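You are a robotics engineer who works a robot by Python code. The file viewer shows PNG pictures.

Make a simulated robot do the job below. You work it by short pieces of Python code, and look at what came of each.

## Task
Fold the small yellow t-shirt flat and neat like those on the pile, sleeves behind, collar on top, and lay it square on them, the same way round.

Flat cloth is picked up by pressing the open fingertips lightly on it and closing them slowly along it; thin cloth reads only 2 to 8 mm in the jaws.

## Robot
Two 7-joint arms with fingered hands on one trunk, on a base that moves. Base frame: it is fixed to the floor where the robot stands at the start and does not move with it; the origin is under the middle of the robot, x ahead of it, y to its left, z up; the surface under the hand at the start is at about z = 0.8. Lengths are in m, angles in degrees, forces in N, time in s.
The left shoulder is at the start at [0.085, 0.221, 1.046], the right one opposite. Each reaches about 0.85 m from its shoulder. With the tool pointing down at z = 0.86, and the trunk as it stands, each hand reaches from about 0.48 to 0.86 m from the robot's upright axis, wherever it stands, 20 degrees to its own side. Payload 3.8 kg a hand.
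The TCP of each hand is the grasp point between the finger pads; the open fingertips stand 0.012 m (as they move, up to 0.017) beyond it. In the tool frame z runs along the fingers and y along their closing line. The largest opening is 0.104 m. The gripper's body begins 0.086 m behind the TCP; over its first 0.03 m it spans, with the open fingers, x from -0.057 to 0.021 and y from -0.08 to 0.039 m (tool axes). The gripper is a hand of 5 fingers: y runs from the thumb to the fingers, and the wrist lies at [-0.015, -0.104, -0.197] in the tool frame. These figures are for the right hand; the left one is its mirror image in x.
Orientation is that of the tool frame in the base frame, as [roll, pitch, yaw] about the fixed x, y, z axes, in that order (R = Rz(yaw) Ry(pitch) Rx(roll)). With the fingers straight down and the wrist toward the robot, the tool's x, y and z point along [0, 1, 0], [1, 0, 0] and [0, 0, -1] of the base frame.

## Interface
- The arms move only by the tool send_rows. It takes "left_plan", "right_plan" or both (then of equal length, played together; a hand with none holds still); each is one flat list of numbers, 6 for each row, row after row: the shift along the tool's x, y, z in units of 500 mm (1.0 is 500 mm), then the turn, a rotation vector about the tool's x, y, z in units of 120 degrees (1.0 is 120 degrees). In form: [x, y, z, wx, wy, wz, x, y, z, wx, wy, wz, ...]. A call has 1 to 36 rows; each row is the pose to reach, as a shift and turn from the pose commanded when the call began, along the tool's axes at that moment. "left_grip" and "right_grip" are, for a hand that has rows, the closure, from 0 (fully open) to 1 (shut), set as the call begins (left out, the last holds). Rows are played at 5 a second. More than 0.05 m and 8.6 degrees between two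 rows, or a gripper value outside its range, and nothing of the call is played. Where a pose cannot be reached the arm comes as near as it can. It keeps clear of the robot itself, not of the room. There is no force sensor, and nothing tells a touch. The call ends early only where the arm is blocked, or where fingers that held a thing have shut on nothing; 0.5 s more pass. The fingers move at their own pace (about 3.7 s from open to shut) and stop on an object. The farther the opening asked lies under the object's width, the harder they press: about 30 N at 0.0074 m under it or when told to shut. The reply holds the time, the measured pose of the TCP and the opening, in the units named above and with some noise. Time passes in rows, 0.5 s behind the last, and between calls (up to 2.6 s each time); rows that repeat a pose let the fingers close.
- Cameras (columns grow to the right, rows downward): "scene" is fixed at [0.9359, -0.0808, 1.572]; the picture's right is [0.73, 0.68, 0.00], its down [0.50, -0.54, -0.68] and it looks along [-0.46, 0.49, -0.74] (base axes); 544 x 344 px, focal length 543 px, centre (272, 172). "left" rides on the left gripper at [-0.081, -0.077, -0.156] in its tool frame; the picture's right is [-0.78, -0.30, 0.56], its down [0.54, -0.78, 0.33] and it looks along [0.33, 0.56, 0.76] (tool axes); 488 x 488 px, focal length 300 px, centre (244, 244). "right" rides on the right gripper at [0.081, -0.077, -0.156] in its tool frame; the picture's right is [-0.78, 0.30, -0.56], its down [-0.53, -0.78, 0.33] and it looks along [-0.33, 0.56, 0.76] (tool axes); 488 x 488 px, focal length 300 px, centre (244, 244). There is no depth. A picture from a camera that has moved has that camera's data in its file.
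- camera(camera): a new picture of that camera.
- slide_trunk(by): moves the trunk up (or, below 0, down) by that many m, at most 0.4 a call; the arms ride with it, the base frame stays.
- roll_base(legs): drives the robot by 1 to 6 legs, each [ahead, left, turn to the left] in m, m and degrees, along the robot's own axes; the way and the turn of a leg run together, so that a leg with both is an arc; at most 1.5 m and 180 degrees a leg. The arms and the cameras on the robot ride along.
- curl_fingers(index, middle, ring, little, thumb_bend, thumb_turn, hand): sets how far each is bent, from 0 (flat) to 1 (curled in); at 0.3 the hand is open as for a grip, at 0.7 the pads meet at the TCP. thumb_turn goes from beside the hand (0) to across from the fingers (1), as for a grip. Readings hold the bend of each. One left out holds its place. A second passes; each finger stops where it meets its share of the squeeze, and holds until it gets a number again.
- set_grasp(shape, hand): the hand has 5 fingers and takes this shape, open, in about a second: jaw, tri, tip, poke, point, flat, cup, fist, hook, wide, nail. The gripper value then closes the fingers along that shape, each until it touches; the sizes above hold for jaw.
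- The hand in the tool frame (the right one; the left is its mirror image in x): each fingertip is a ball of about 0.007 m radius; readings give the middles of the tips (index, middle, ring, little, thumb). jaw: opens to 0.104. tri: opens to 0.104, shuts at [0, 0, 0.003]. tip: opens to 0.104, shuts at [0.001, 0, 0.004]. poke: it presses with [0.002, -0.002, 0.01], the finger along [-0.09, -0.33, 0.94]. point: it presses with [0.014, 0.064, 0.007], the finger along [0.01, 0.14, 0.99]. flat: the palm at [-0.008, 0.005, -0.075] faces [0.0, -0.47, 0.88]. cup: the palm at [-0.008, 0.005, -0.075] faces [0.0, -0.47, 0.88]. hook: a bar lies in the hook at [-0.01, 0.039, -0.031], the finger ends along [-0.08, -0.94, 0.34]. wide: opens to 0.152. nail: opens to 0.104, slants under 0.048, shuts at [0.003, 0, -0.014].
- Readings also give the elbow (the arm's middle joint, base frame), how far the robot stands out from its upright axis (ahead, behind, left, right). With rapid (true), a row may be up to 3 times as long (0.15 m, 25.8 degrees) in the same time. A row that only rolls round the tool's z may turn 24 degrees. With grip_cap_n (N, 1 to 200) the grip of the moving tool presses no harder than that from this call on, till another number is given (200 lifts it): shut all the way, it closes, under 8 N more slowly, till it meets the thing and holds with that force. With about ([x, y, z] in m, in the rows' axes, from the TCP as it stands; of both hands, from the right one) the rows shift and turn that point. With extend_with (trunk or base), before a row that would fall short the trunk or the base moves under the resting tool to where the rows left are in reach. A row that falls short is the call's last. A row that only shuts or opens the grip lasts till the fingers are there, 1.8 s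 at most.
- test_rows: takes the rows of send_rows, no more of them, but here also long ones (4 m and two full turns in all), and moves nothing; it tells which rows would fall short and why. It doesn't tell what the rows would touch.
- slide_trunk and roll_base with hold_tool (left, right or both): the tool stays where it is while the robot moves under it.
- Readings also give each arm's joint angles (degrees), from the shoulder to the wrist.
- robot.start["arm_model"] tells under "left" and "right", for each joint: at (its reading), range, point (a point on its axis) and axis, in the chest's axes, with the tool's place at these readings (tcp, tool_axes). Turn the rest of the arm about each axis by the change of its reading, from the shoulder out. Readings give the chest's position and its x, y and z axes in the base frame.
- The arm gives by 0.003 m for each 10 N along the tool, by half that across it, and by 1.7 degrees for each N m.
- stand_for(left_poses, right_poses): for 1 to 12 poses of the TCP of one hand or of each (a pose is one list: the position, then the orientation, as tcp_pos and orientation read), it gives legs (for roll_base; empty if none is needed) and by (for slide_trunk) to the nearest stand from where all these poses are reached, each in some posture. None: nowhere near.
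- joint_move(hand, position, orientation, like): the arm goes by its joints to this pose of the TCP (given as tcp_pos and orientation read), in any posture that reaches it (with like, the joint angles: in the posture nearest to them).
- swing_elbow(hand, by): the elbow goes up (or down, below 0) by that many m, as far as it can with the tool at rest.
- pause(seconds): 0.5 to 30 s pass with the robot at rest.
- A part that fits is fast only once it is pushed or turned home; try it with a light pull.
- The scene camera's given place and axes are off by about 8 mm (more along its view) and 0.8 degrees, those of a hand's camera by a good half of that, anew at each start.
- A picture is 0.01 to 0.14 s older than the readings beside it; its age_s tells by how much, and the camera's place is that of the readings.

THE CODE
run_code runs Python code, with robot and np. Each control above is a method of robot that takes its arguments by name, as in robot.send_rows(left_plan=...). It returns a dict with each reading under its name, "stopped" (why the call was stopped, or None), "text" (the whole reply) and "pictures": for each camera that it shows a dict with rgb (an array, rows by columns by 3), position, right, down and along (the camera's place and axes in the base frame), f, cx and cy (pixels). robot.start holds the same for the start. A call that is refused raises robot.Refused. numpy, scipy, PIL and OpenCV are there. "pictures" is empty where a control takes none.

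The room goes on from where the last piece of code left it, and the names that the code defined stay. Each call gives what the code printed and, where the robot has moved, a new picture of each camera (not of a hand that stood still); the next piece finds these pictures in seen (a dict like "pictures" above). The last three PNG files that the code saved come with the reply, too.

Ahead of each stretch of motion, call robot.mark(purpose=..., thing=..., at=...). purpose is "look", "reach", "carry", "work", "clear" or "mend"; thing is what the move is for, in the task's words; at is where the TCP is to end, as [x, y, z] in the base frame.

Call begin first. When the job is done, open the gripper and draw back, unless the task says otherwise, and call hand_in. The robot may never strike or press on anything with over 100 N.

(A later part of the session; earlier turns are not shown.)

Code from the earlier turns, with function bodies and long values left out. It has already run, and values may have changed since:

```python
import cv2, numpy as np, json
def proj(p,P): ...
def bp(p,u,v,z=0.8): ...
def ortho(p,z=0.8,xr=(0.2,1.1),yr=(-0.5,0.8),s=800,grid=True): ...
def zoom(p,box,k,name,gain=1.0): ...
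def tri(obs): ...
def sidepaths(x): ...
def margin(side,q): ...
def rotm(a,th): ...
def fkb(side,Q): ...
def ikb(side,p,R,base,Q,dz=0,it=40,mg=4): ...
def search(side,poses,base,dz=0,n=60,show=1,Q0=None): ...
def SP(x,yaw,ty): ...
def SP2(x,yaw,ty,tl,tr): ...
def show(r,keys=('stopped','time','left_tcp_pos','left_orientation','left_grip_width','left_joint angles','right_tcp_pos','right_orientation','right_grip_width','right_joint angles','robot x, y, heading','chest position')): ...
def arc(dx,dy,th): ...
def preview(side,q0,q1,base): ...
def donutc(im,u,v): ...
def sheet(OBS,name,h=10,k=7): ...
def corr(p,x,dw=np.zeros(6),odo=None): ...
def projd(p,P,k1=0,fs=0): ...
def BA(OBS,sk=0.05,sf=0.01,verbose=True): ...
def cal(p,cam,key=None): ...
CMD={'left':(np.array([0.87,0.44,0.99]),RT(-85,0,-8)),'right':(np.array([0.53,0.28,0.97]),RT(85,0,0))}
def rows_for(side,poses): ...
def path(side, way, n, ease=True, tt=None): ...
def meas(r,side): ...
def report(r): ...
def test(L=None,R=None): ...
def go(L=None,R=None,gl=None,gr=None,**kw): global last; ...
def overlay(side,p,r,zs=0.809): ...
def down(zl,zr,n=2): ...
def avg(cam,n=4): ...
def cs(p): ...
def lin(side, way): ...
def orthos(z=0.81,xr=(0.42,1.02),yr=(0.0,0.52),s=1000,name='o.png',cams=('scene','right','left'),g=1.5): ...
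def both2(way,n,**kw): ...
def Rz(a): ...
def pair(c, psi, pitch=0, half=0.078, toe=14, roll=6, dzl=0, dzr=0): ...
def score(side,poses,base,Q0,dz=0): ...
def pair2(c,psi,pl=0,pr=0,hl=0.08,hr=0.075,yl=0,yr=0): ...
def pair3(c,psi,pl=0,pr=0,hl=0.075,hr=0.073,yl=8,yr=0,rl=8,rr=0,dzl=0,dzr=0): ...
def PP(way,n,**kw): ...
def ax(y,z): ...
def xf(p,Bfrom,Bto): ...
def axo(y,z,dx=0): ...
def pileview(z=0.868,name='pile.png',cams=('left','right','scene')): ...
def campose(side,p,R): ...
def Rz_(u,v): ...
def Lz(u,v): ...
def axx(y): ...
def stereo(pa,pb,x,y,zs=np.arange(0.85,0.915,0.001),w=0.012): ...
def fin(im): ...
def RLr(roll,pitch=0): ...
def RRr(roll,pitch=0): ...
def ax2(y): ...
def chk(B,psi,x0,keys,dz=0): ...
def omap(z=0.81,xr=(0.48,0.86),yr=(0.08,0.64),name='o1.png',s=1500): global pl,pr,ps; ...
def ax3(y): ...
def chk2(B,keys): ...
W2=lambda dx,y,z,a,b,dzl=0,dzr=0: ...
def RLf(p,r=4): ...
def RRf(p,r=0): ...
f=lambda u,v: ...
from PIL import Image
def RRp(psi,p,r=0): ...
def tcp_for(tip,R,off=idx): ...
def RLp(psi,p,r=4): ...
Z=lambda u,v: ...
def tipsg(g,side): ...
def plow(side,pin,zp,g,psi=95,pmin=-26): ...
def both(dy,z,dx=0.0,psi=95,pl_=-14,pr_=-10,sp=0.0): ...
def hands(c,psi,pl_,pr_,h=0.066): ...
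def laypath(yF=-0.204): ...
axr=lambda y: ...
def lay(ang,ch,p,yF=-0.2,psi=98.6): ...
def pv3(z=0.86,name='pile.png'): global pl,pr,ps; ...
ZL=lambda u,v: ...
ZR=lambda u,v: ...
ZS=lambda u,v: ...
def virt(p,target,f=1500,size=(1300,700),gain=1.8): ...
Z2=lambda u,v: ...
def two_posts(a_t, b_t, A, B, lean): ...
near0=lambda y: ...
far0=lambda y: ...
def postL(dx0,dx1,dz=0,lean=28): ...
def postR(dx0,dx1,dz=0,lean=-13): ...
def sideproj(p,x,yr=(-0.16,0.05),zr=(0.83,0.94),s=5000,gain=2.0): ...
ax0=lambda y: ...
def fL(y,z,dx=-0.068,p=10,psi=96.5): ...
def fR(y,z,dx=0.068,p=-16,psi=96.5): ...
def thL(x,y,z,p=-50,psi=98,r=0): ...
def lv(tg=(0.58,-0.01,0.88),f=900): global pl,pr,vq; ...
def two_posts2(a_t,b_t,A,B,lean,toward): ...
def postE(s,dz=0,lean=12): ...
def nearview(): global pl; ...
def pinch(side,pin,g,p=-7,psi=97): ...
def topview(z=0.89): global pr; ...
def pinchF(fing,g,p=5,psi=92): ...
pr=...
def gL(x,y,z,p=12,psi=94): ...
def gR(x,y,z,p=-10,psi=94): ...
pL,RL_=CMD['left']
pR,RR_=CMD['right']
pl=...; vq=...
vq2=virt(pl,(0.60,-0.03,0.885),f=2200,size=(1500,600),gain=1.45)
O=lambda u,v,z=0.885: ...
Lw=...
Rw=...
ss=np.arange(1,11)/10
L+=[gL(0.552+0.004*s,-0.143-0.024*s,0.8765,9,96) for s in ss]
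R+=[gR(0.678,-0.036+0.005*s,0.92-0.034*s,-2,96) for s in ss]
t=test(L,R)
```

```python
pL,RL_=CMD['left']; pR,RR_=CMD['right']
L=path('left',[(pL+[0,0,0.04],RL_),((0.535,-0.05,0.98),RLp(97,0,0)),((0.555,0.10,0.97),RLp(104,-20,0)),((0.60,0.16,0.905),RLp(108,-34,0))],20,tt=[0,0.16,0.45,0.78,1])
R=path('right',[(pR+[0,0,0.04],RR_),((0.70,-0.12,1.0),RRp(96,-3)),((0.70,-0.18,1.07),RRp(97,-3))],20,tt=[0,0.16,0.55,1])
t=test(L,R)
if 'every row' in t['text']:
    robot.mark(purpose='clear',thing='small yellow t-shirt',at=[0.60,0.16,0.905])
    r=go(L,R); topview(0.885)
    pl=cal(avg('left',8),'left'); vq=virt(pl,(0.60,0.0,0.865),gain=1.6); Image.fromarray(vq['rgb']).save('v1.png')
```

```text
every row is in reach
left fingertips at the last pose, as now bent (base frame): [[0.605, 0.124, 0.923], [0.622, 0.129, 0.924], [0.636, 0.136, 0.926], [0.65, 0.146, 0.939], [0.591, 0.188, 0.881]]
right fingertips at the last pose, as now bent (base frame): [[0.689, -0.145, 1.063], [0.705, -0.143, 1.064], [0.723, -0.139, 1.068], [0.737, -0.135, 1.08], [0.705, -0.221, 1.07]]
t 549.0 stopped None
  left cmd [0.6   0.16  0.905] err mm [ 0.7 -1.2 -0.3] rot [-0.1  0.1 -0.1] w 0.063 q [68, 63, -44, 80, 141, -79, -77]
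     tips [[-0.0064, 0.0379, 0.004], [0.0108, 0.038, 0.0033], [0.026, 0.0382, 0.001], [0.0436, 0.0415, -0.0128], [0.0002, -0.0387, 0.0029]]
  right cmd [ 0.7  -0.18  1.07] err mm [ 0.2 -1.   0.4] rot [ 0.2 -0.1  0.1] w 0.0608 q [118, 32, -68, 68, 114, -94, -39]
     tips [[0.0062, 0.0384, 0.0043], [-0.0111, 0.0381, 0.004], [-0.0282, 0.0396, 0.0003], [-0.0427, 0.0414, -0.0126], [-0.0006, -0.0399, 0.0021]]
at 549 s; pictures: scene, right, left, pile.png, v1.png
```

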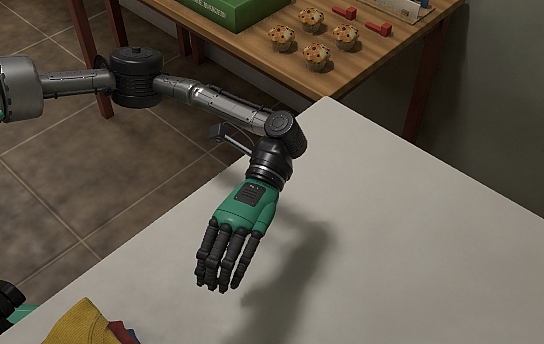

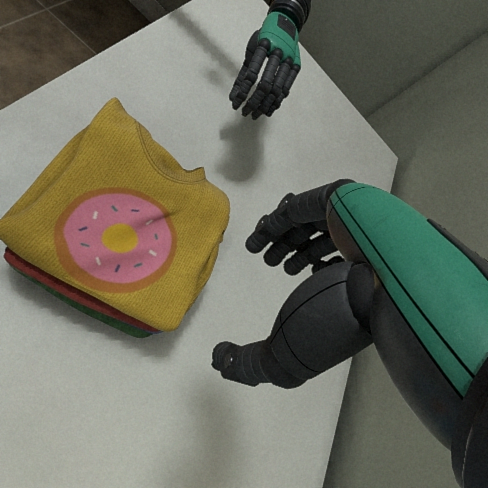

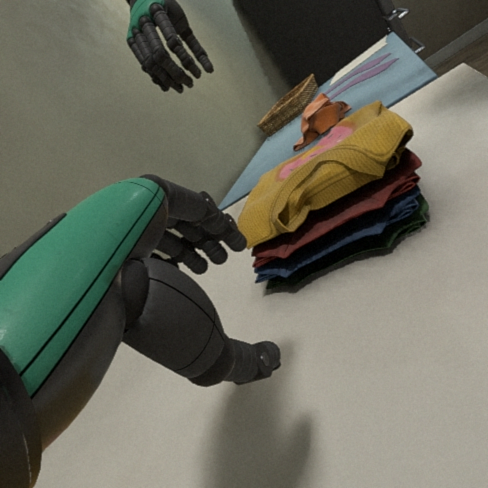

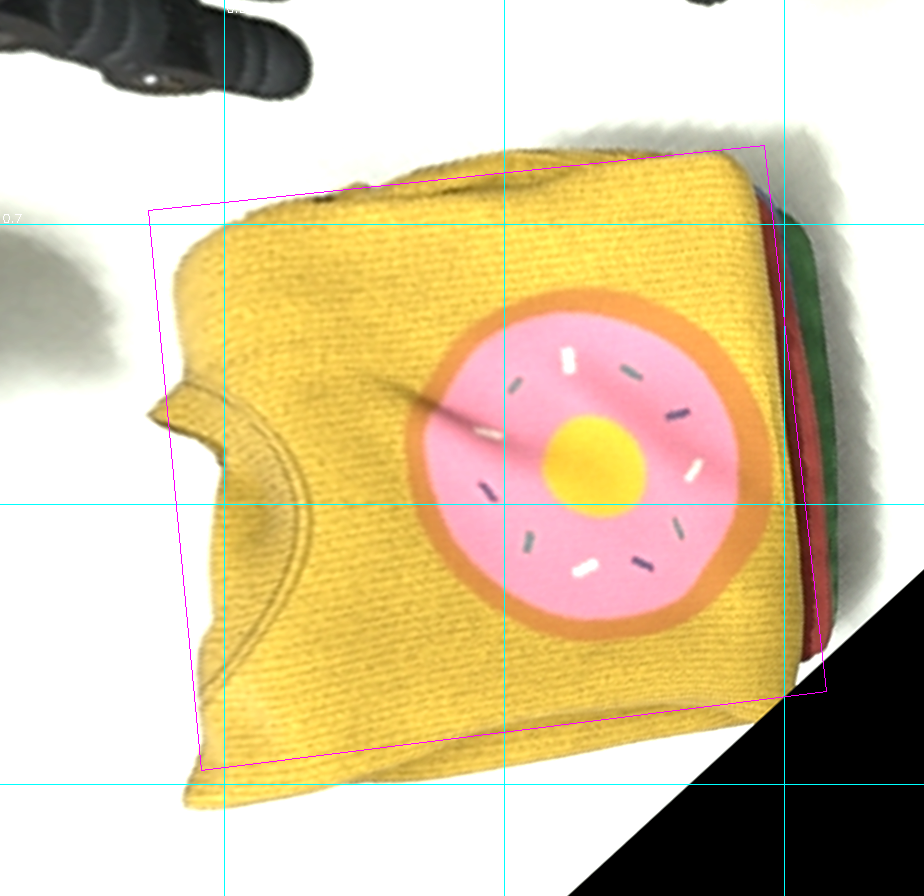

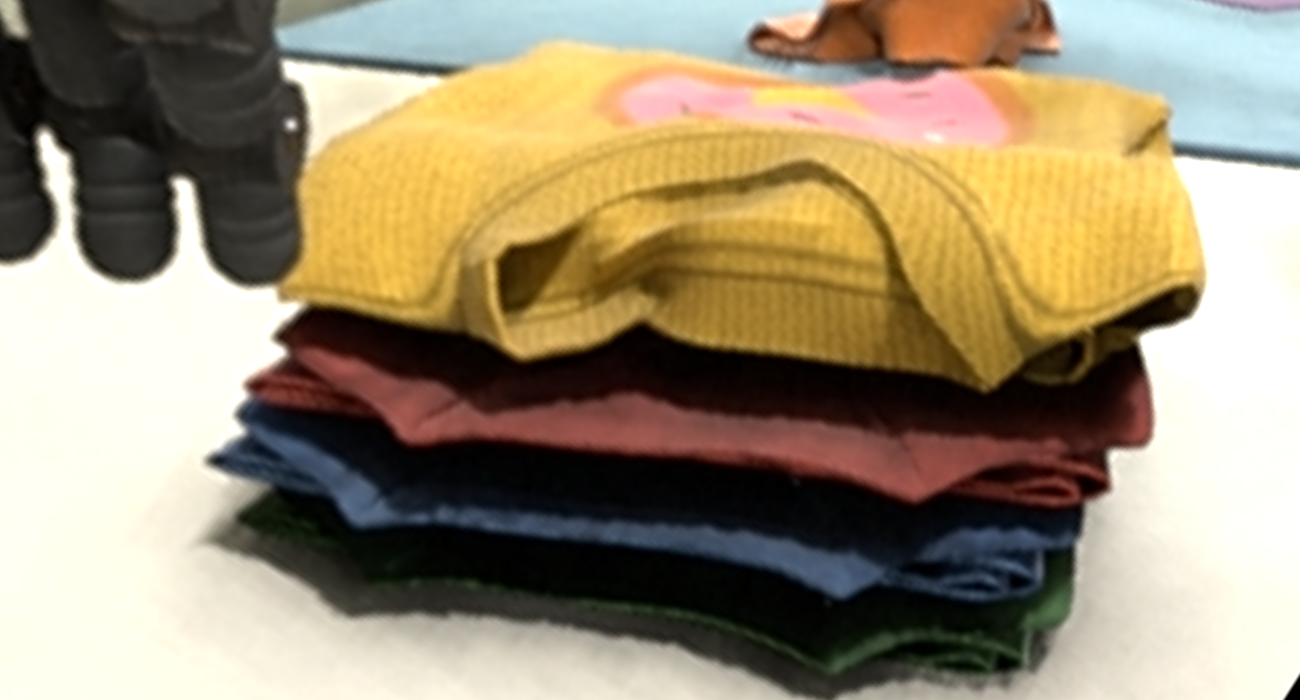

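```python
O=lambda u,v,z=0.885: proj(pr,np.array([0.78-v/2800,0.08-u/2800,z]))[0]
for nm,a,b in (('stitch mid',(760,128),(308,520)),('far tip top',(497,255),(165,428)),('far stitch end',(437,305),(185,382)),('near stitch end',(1030,325),(200,698)),('near sh corner',(1200,275),(186,802)),('far sh corner',(283,296),(176,280)),('sprinkle white',(933,136),(585,568)),('sprinkle green',(915,95),(678,528)),('sprinkle navy',(683,108),(488,492)),('donut centre',(805,100),(595,466))):
    print(nm,tri([(vq,*a),(pr,*O(*b))]))
for nm,(u,v,z) in dict(rN=(917,502,0.854),rF=(408,445,0.852),bN=(838,600,0.832),bF=(358,528,0.832),gN=(832,675,0.811),gF=(372,580,0.811)).items(): print(nm,bp(vq,u,v,z).round(3))
im=np.clip(ortho(pr,0.888,(0.46,0.78),(-0.25,0.08),2800),0,255).astype(np.uint8)
hsv=cv2.cvtColor(im,cv2.COLOR_RGB2HSV); m=((hsv[...,0]>15)&(hsv[...,0]<32)&(hsv[...,1]>130)&(hsv[...,2]>50)).astype(np.uint8)
m=cv2.morphologyEx(m,cv2.MORPH_OPEN,np.ones((3,3))); cn=max(cv2.findContours(m,cv2.RETR_EXTERNAL,cv2.CHAIN_APPROX_NONE)[0],key=cv2.contourArea)
rc=cv2.minAreaRect(cn); M=cv2.moments(cn)
print('rect',np.array(rc[1])/2800,rc[2],'centroid',0.78-M['m01']/M['m00']/2800,0.08-M['m10']/M['m00']/2800,'area',M['m00']/2800**2,'fill',M['m00']/(rc[1][0]*rc[1][1]))
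zoom(pr,(0,80,260,360),4,'z1.png',1.6); zoom(pl,(220,80,450,310),5,'z2.png',1.8)
```

```text
stitch mid (array([ 0.5942, -0.0447,  0.9053]), [array([-9.5, -1.3]), array([-1.8, -0.8])])
far tip top (array([0.6271, 0.0179, 0.8888]), [array([-0., -0.]), array([-0., -0.])])
far stitch end (array([0.6428, 0.02  , 0.8764]), [array([-6.1, -2.1]), array([-0.9, -0.2])])
near stitch end (array([0.5245, 0.0077, 0.8853]), [array([-34. ,   1.1]), array([-4.3, -3.4])])
near sh corner (array([0.4939, 0.0035, 0.8979]), [array([-25.6,   4. ]), array([-3., -3.])])
far sh corner (array([0.6802, 0.0244, 0.8746]), [array([-6.7, -2.9]), array([-1.1, -0.1])])
sprinkle white (array([ 0.5741, -0.1298,  0.8855]), [array([-11.6,   0.1]), array([-2.9, -1.5])])
sprinkle green (array([ 0.5885, -0.1641,  0.8889]), [array([-11.4,  -0.1]), array([-3.3, -1.4])])
sprinkle navy (array([ 0.6173, -0.0939,  0.8954]), [array([49.4,  6.1]), array([11.5,  3.8])])
donut centre (array([ 0.6122, -0.1354,  0.8913]), [array([-5.8, -0.6]), array([-1.5, -0.6])])
rN [0.533 0.025 0.854]
rF [0.638 0.039 0.852]
bN [0.546 0.03  0.832]
bF [0.649 0.044 0.832]
gN [0.548 0.025 0.811]
gF [0.655 0.032 0.811]
rect [0.09928571 0.09928571] 90.0 centroid 0.5486372439110948 -0.0467606841437828 area 0.009045216836734694 fill 0.9175831996273485
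at 549 s; pictures: z1.png, z2.png
```

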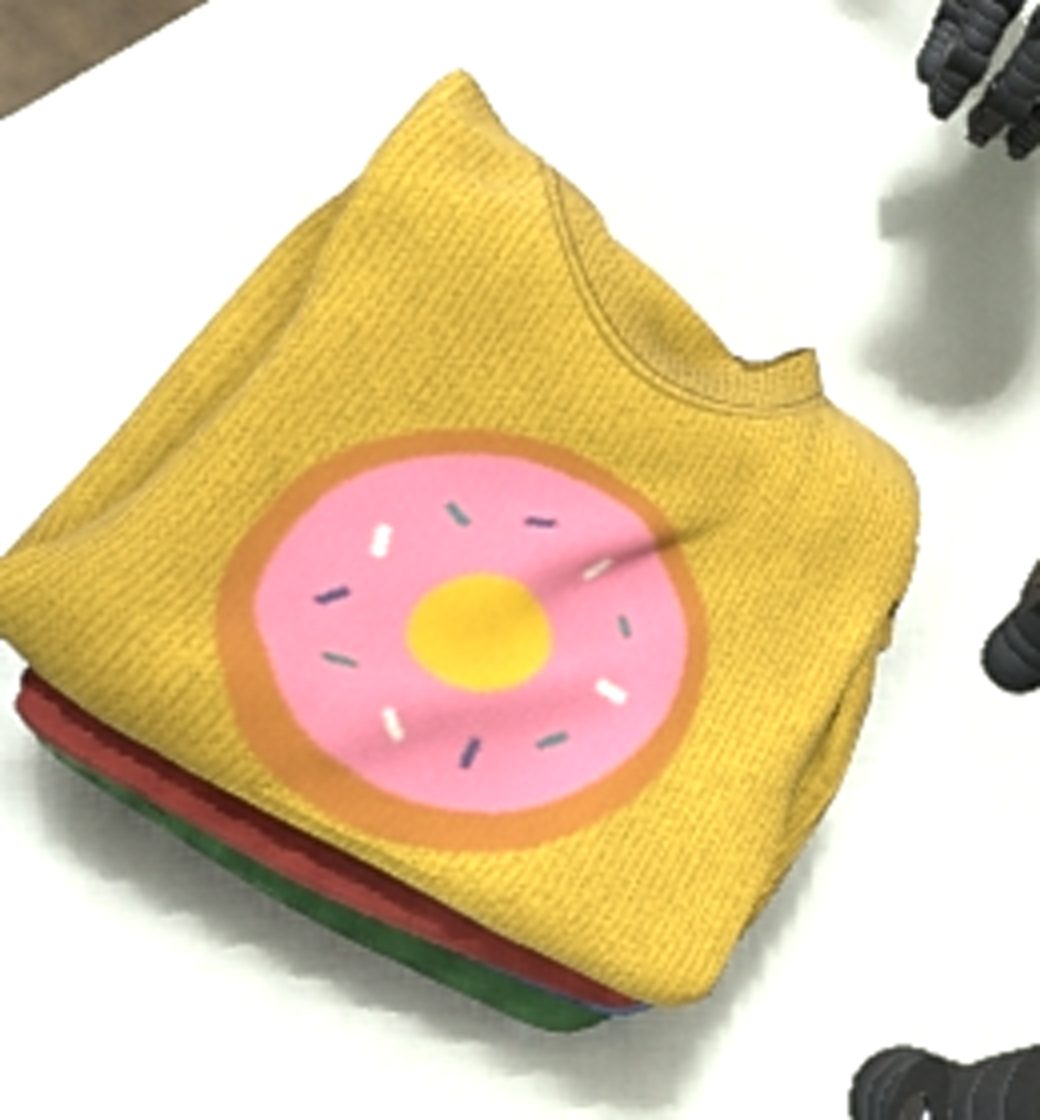

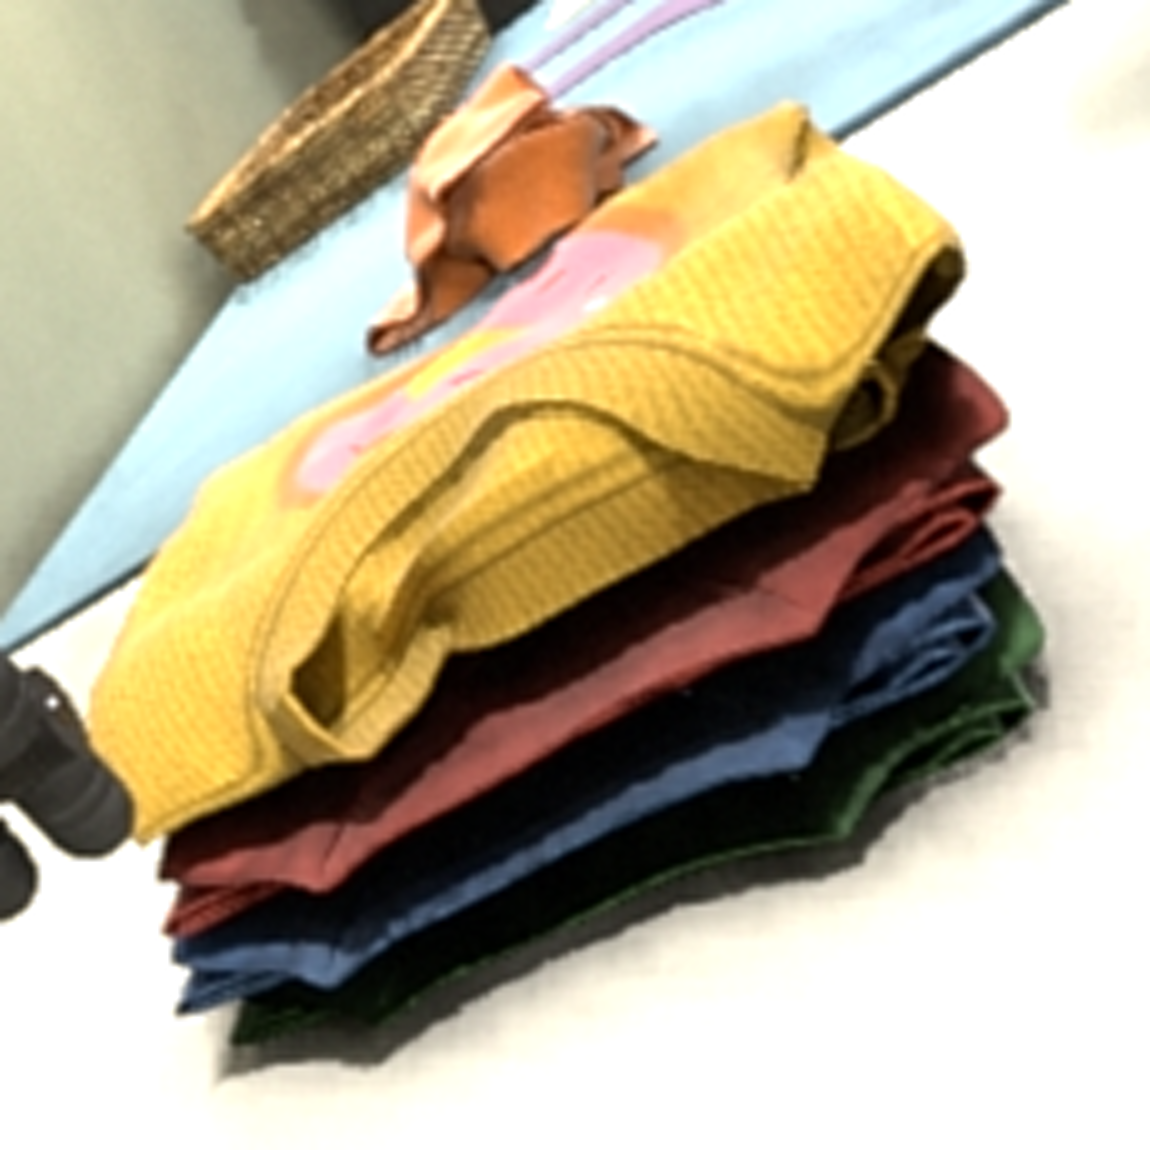

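```python
L=path('left',[((0.56,0.20,1.0),RLp(108,-22,0))],10)
R=path('right',[((0.67,-0.30,1.07),RRp(92,3))],10)
t=test(L,R)
if 'every row' in t['text']:
    robot.mark(purpose='clear',thing='small yellow t-shirt on the pile',at=[0.67,-0.30,1.07])
    r=go(L,R,0.0,0.0); topview(0.885)
    pl=cal(avg('left',6),'left'); vq=virt(pl,(0.61,-0.06,0.86),f=1700,size=(1100,800),gain=1.6); Image.fromarray(vq['rgb']).save('v1.png')
```

```text
every row is in reach
left fingertips at the last pose, as now bent (base frame): [[0.566, 0.161, 1.011], [0.582, 0.167, 1.011], [0.597, 0.173, 1.014], [0.612, 0.18, 1.028], [0.55, 0.232, 0.983]]
right fingertips at the last pose, as now bent (base frame): [[0.662, -0.263, 1.068], [0.679, -0.263, 1.068], [0.696, -0.261, 1.072], [0.711, -0.259, 1.085], [0.671, -0.341, 1.065]]
t 551.5 stopped None
  left cmd [0.56 0.2  1.  ] err mm [ 0.7 -1.8  0.1] rot [ 0.2  0.1 -0. ] w 0.0977 q [82, 67, -42, 82, 133, -92, -62]
     tips [[-0.0059, 0.055, 0.004], [0.0124, 0.0589, 0.004], [0.0272, 0.0601, 0.0003], [0.0431, 0.0578, -0.0201], [0.0001, -0.0607, 0.0004]]
  right cmd [ 0.67 -0.3   1.07] err mm [-0.6 -2.  -0.4] rot [-0.1 -0.1  0.2] w 0.0963 q [112, 56, -62, 86, 121, -94, -39]
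     tips [[0.0057, 0.0583, 0.0032], [-0.0106, 0.0589, 0.004], [-0.0275, 0.0598, -0.0004], [-0.0429, 0.0568, -0.0186], [-0.0003, -0.0603, 0.0022]]
at 558 s; pictures: scene, right, left, pile.png, v1.png
```

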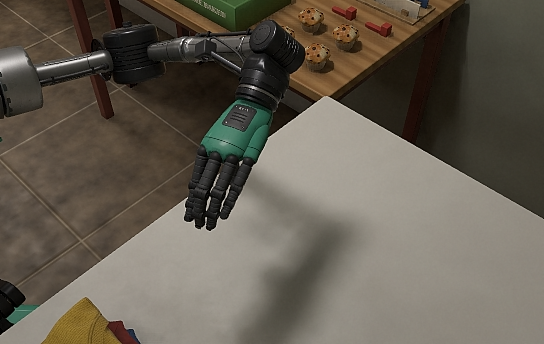

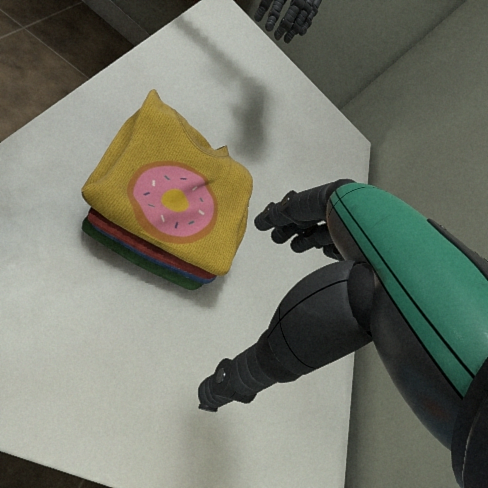

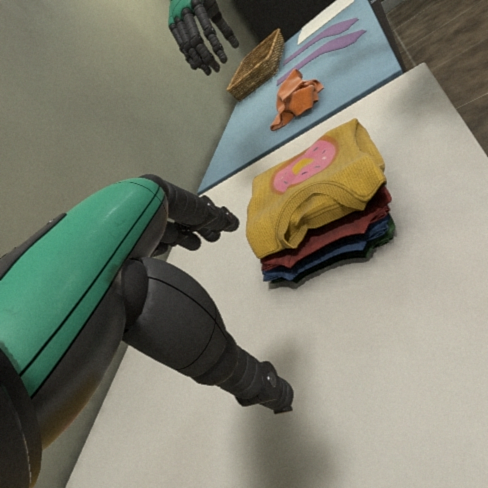

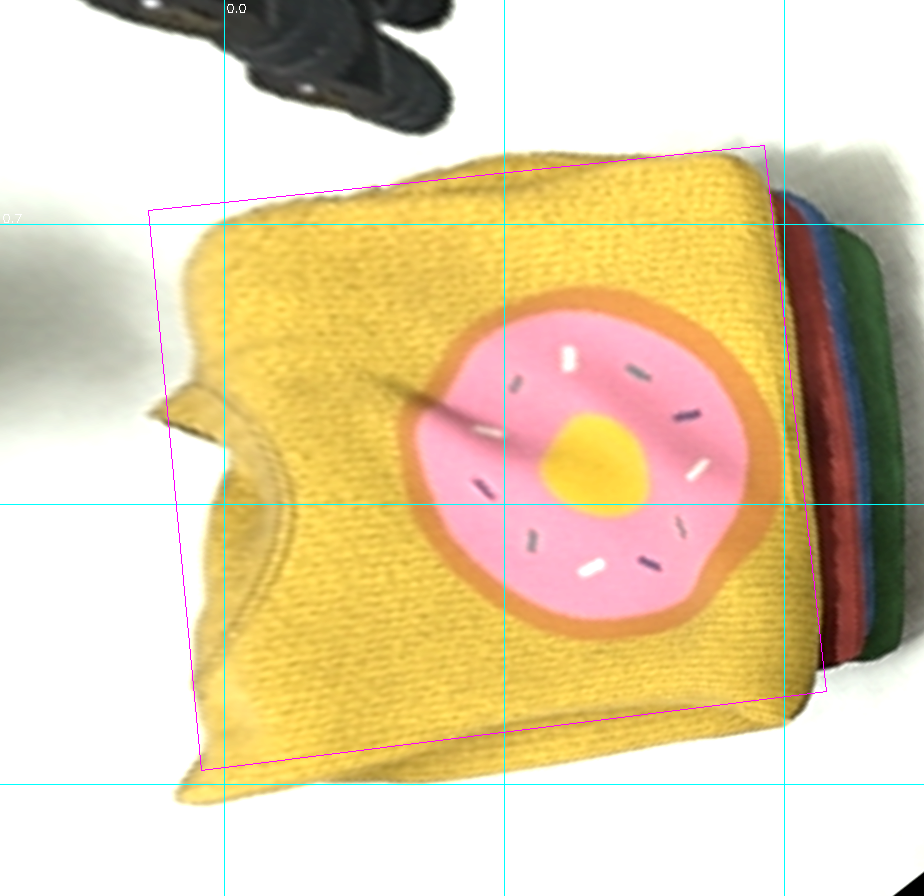

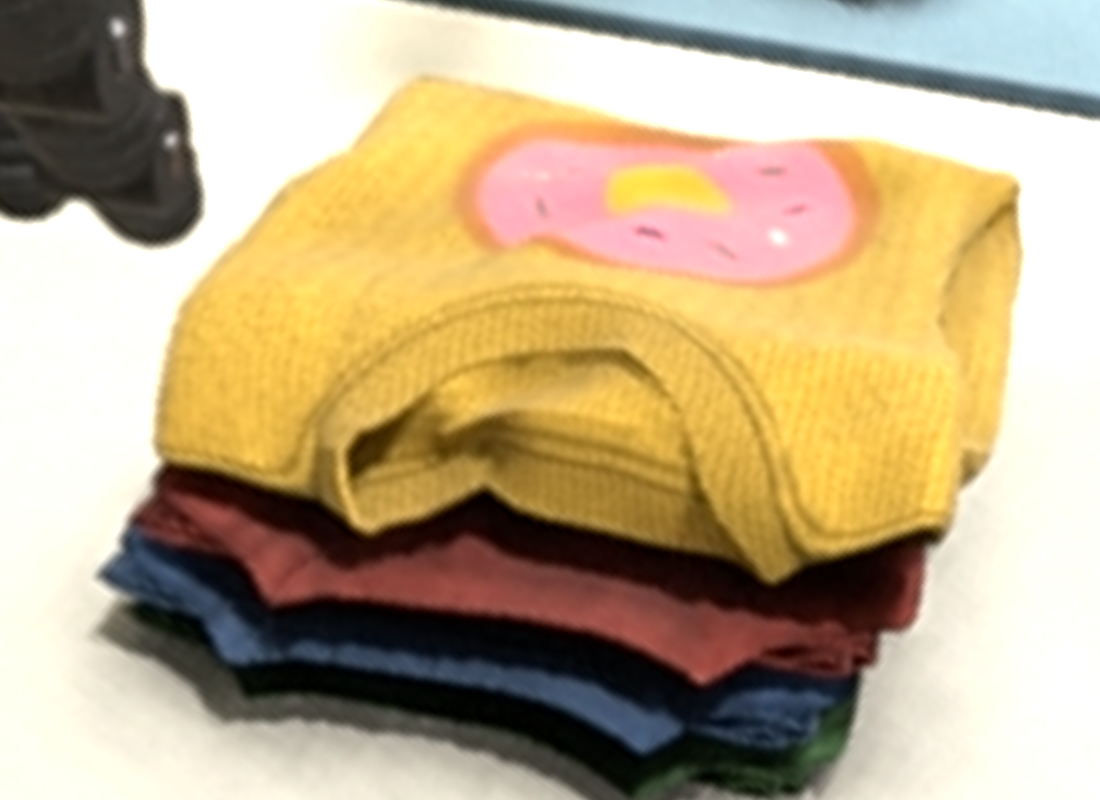

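Request:
hand_in()

```text
Handed in.
```

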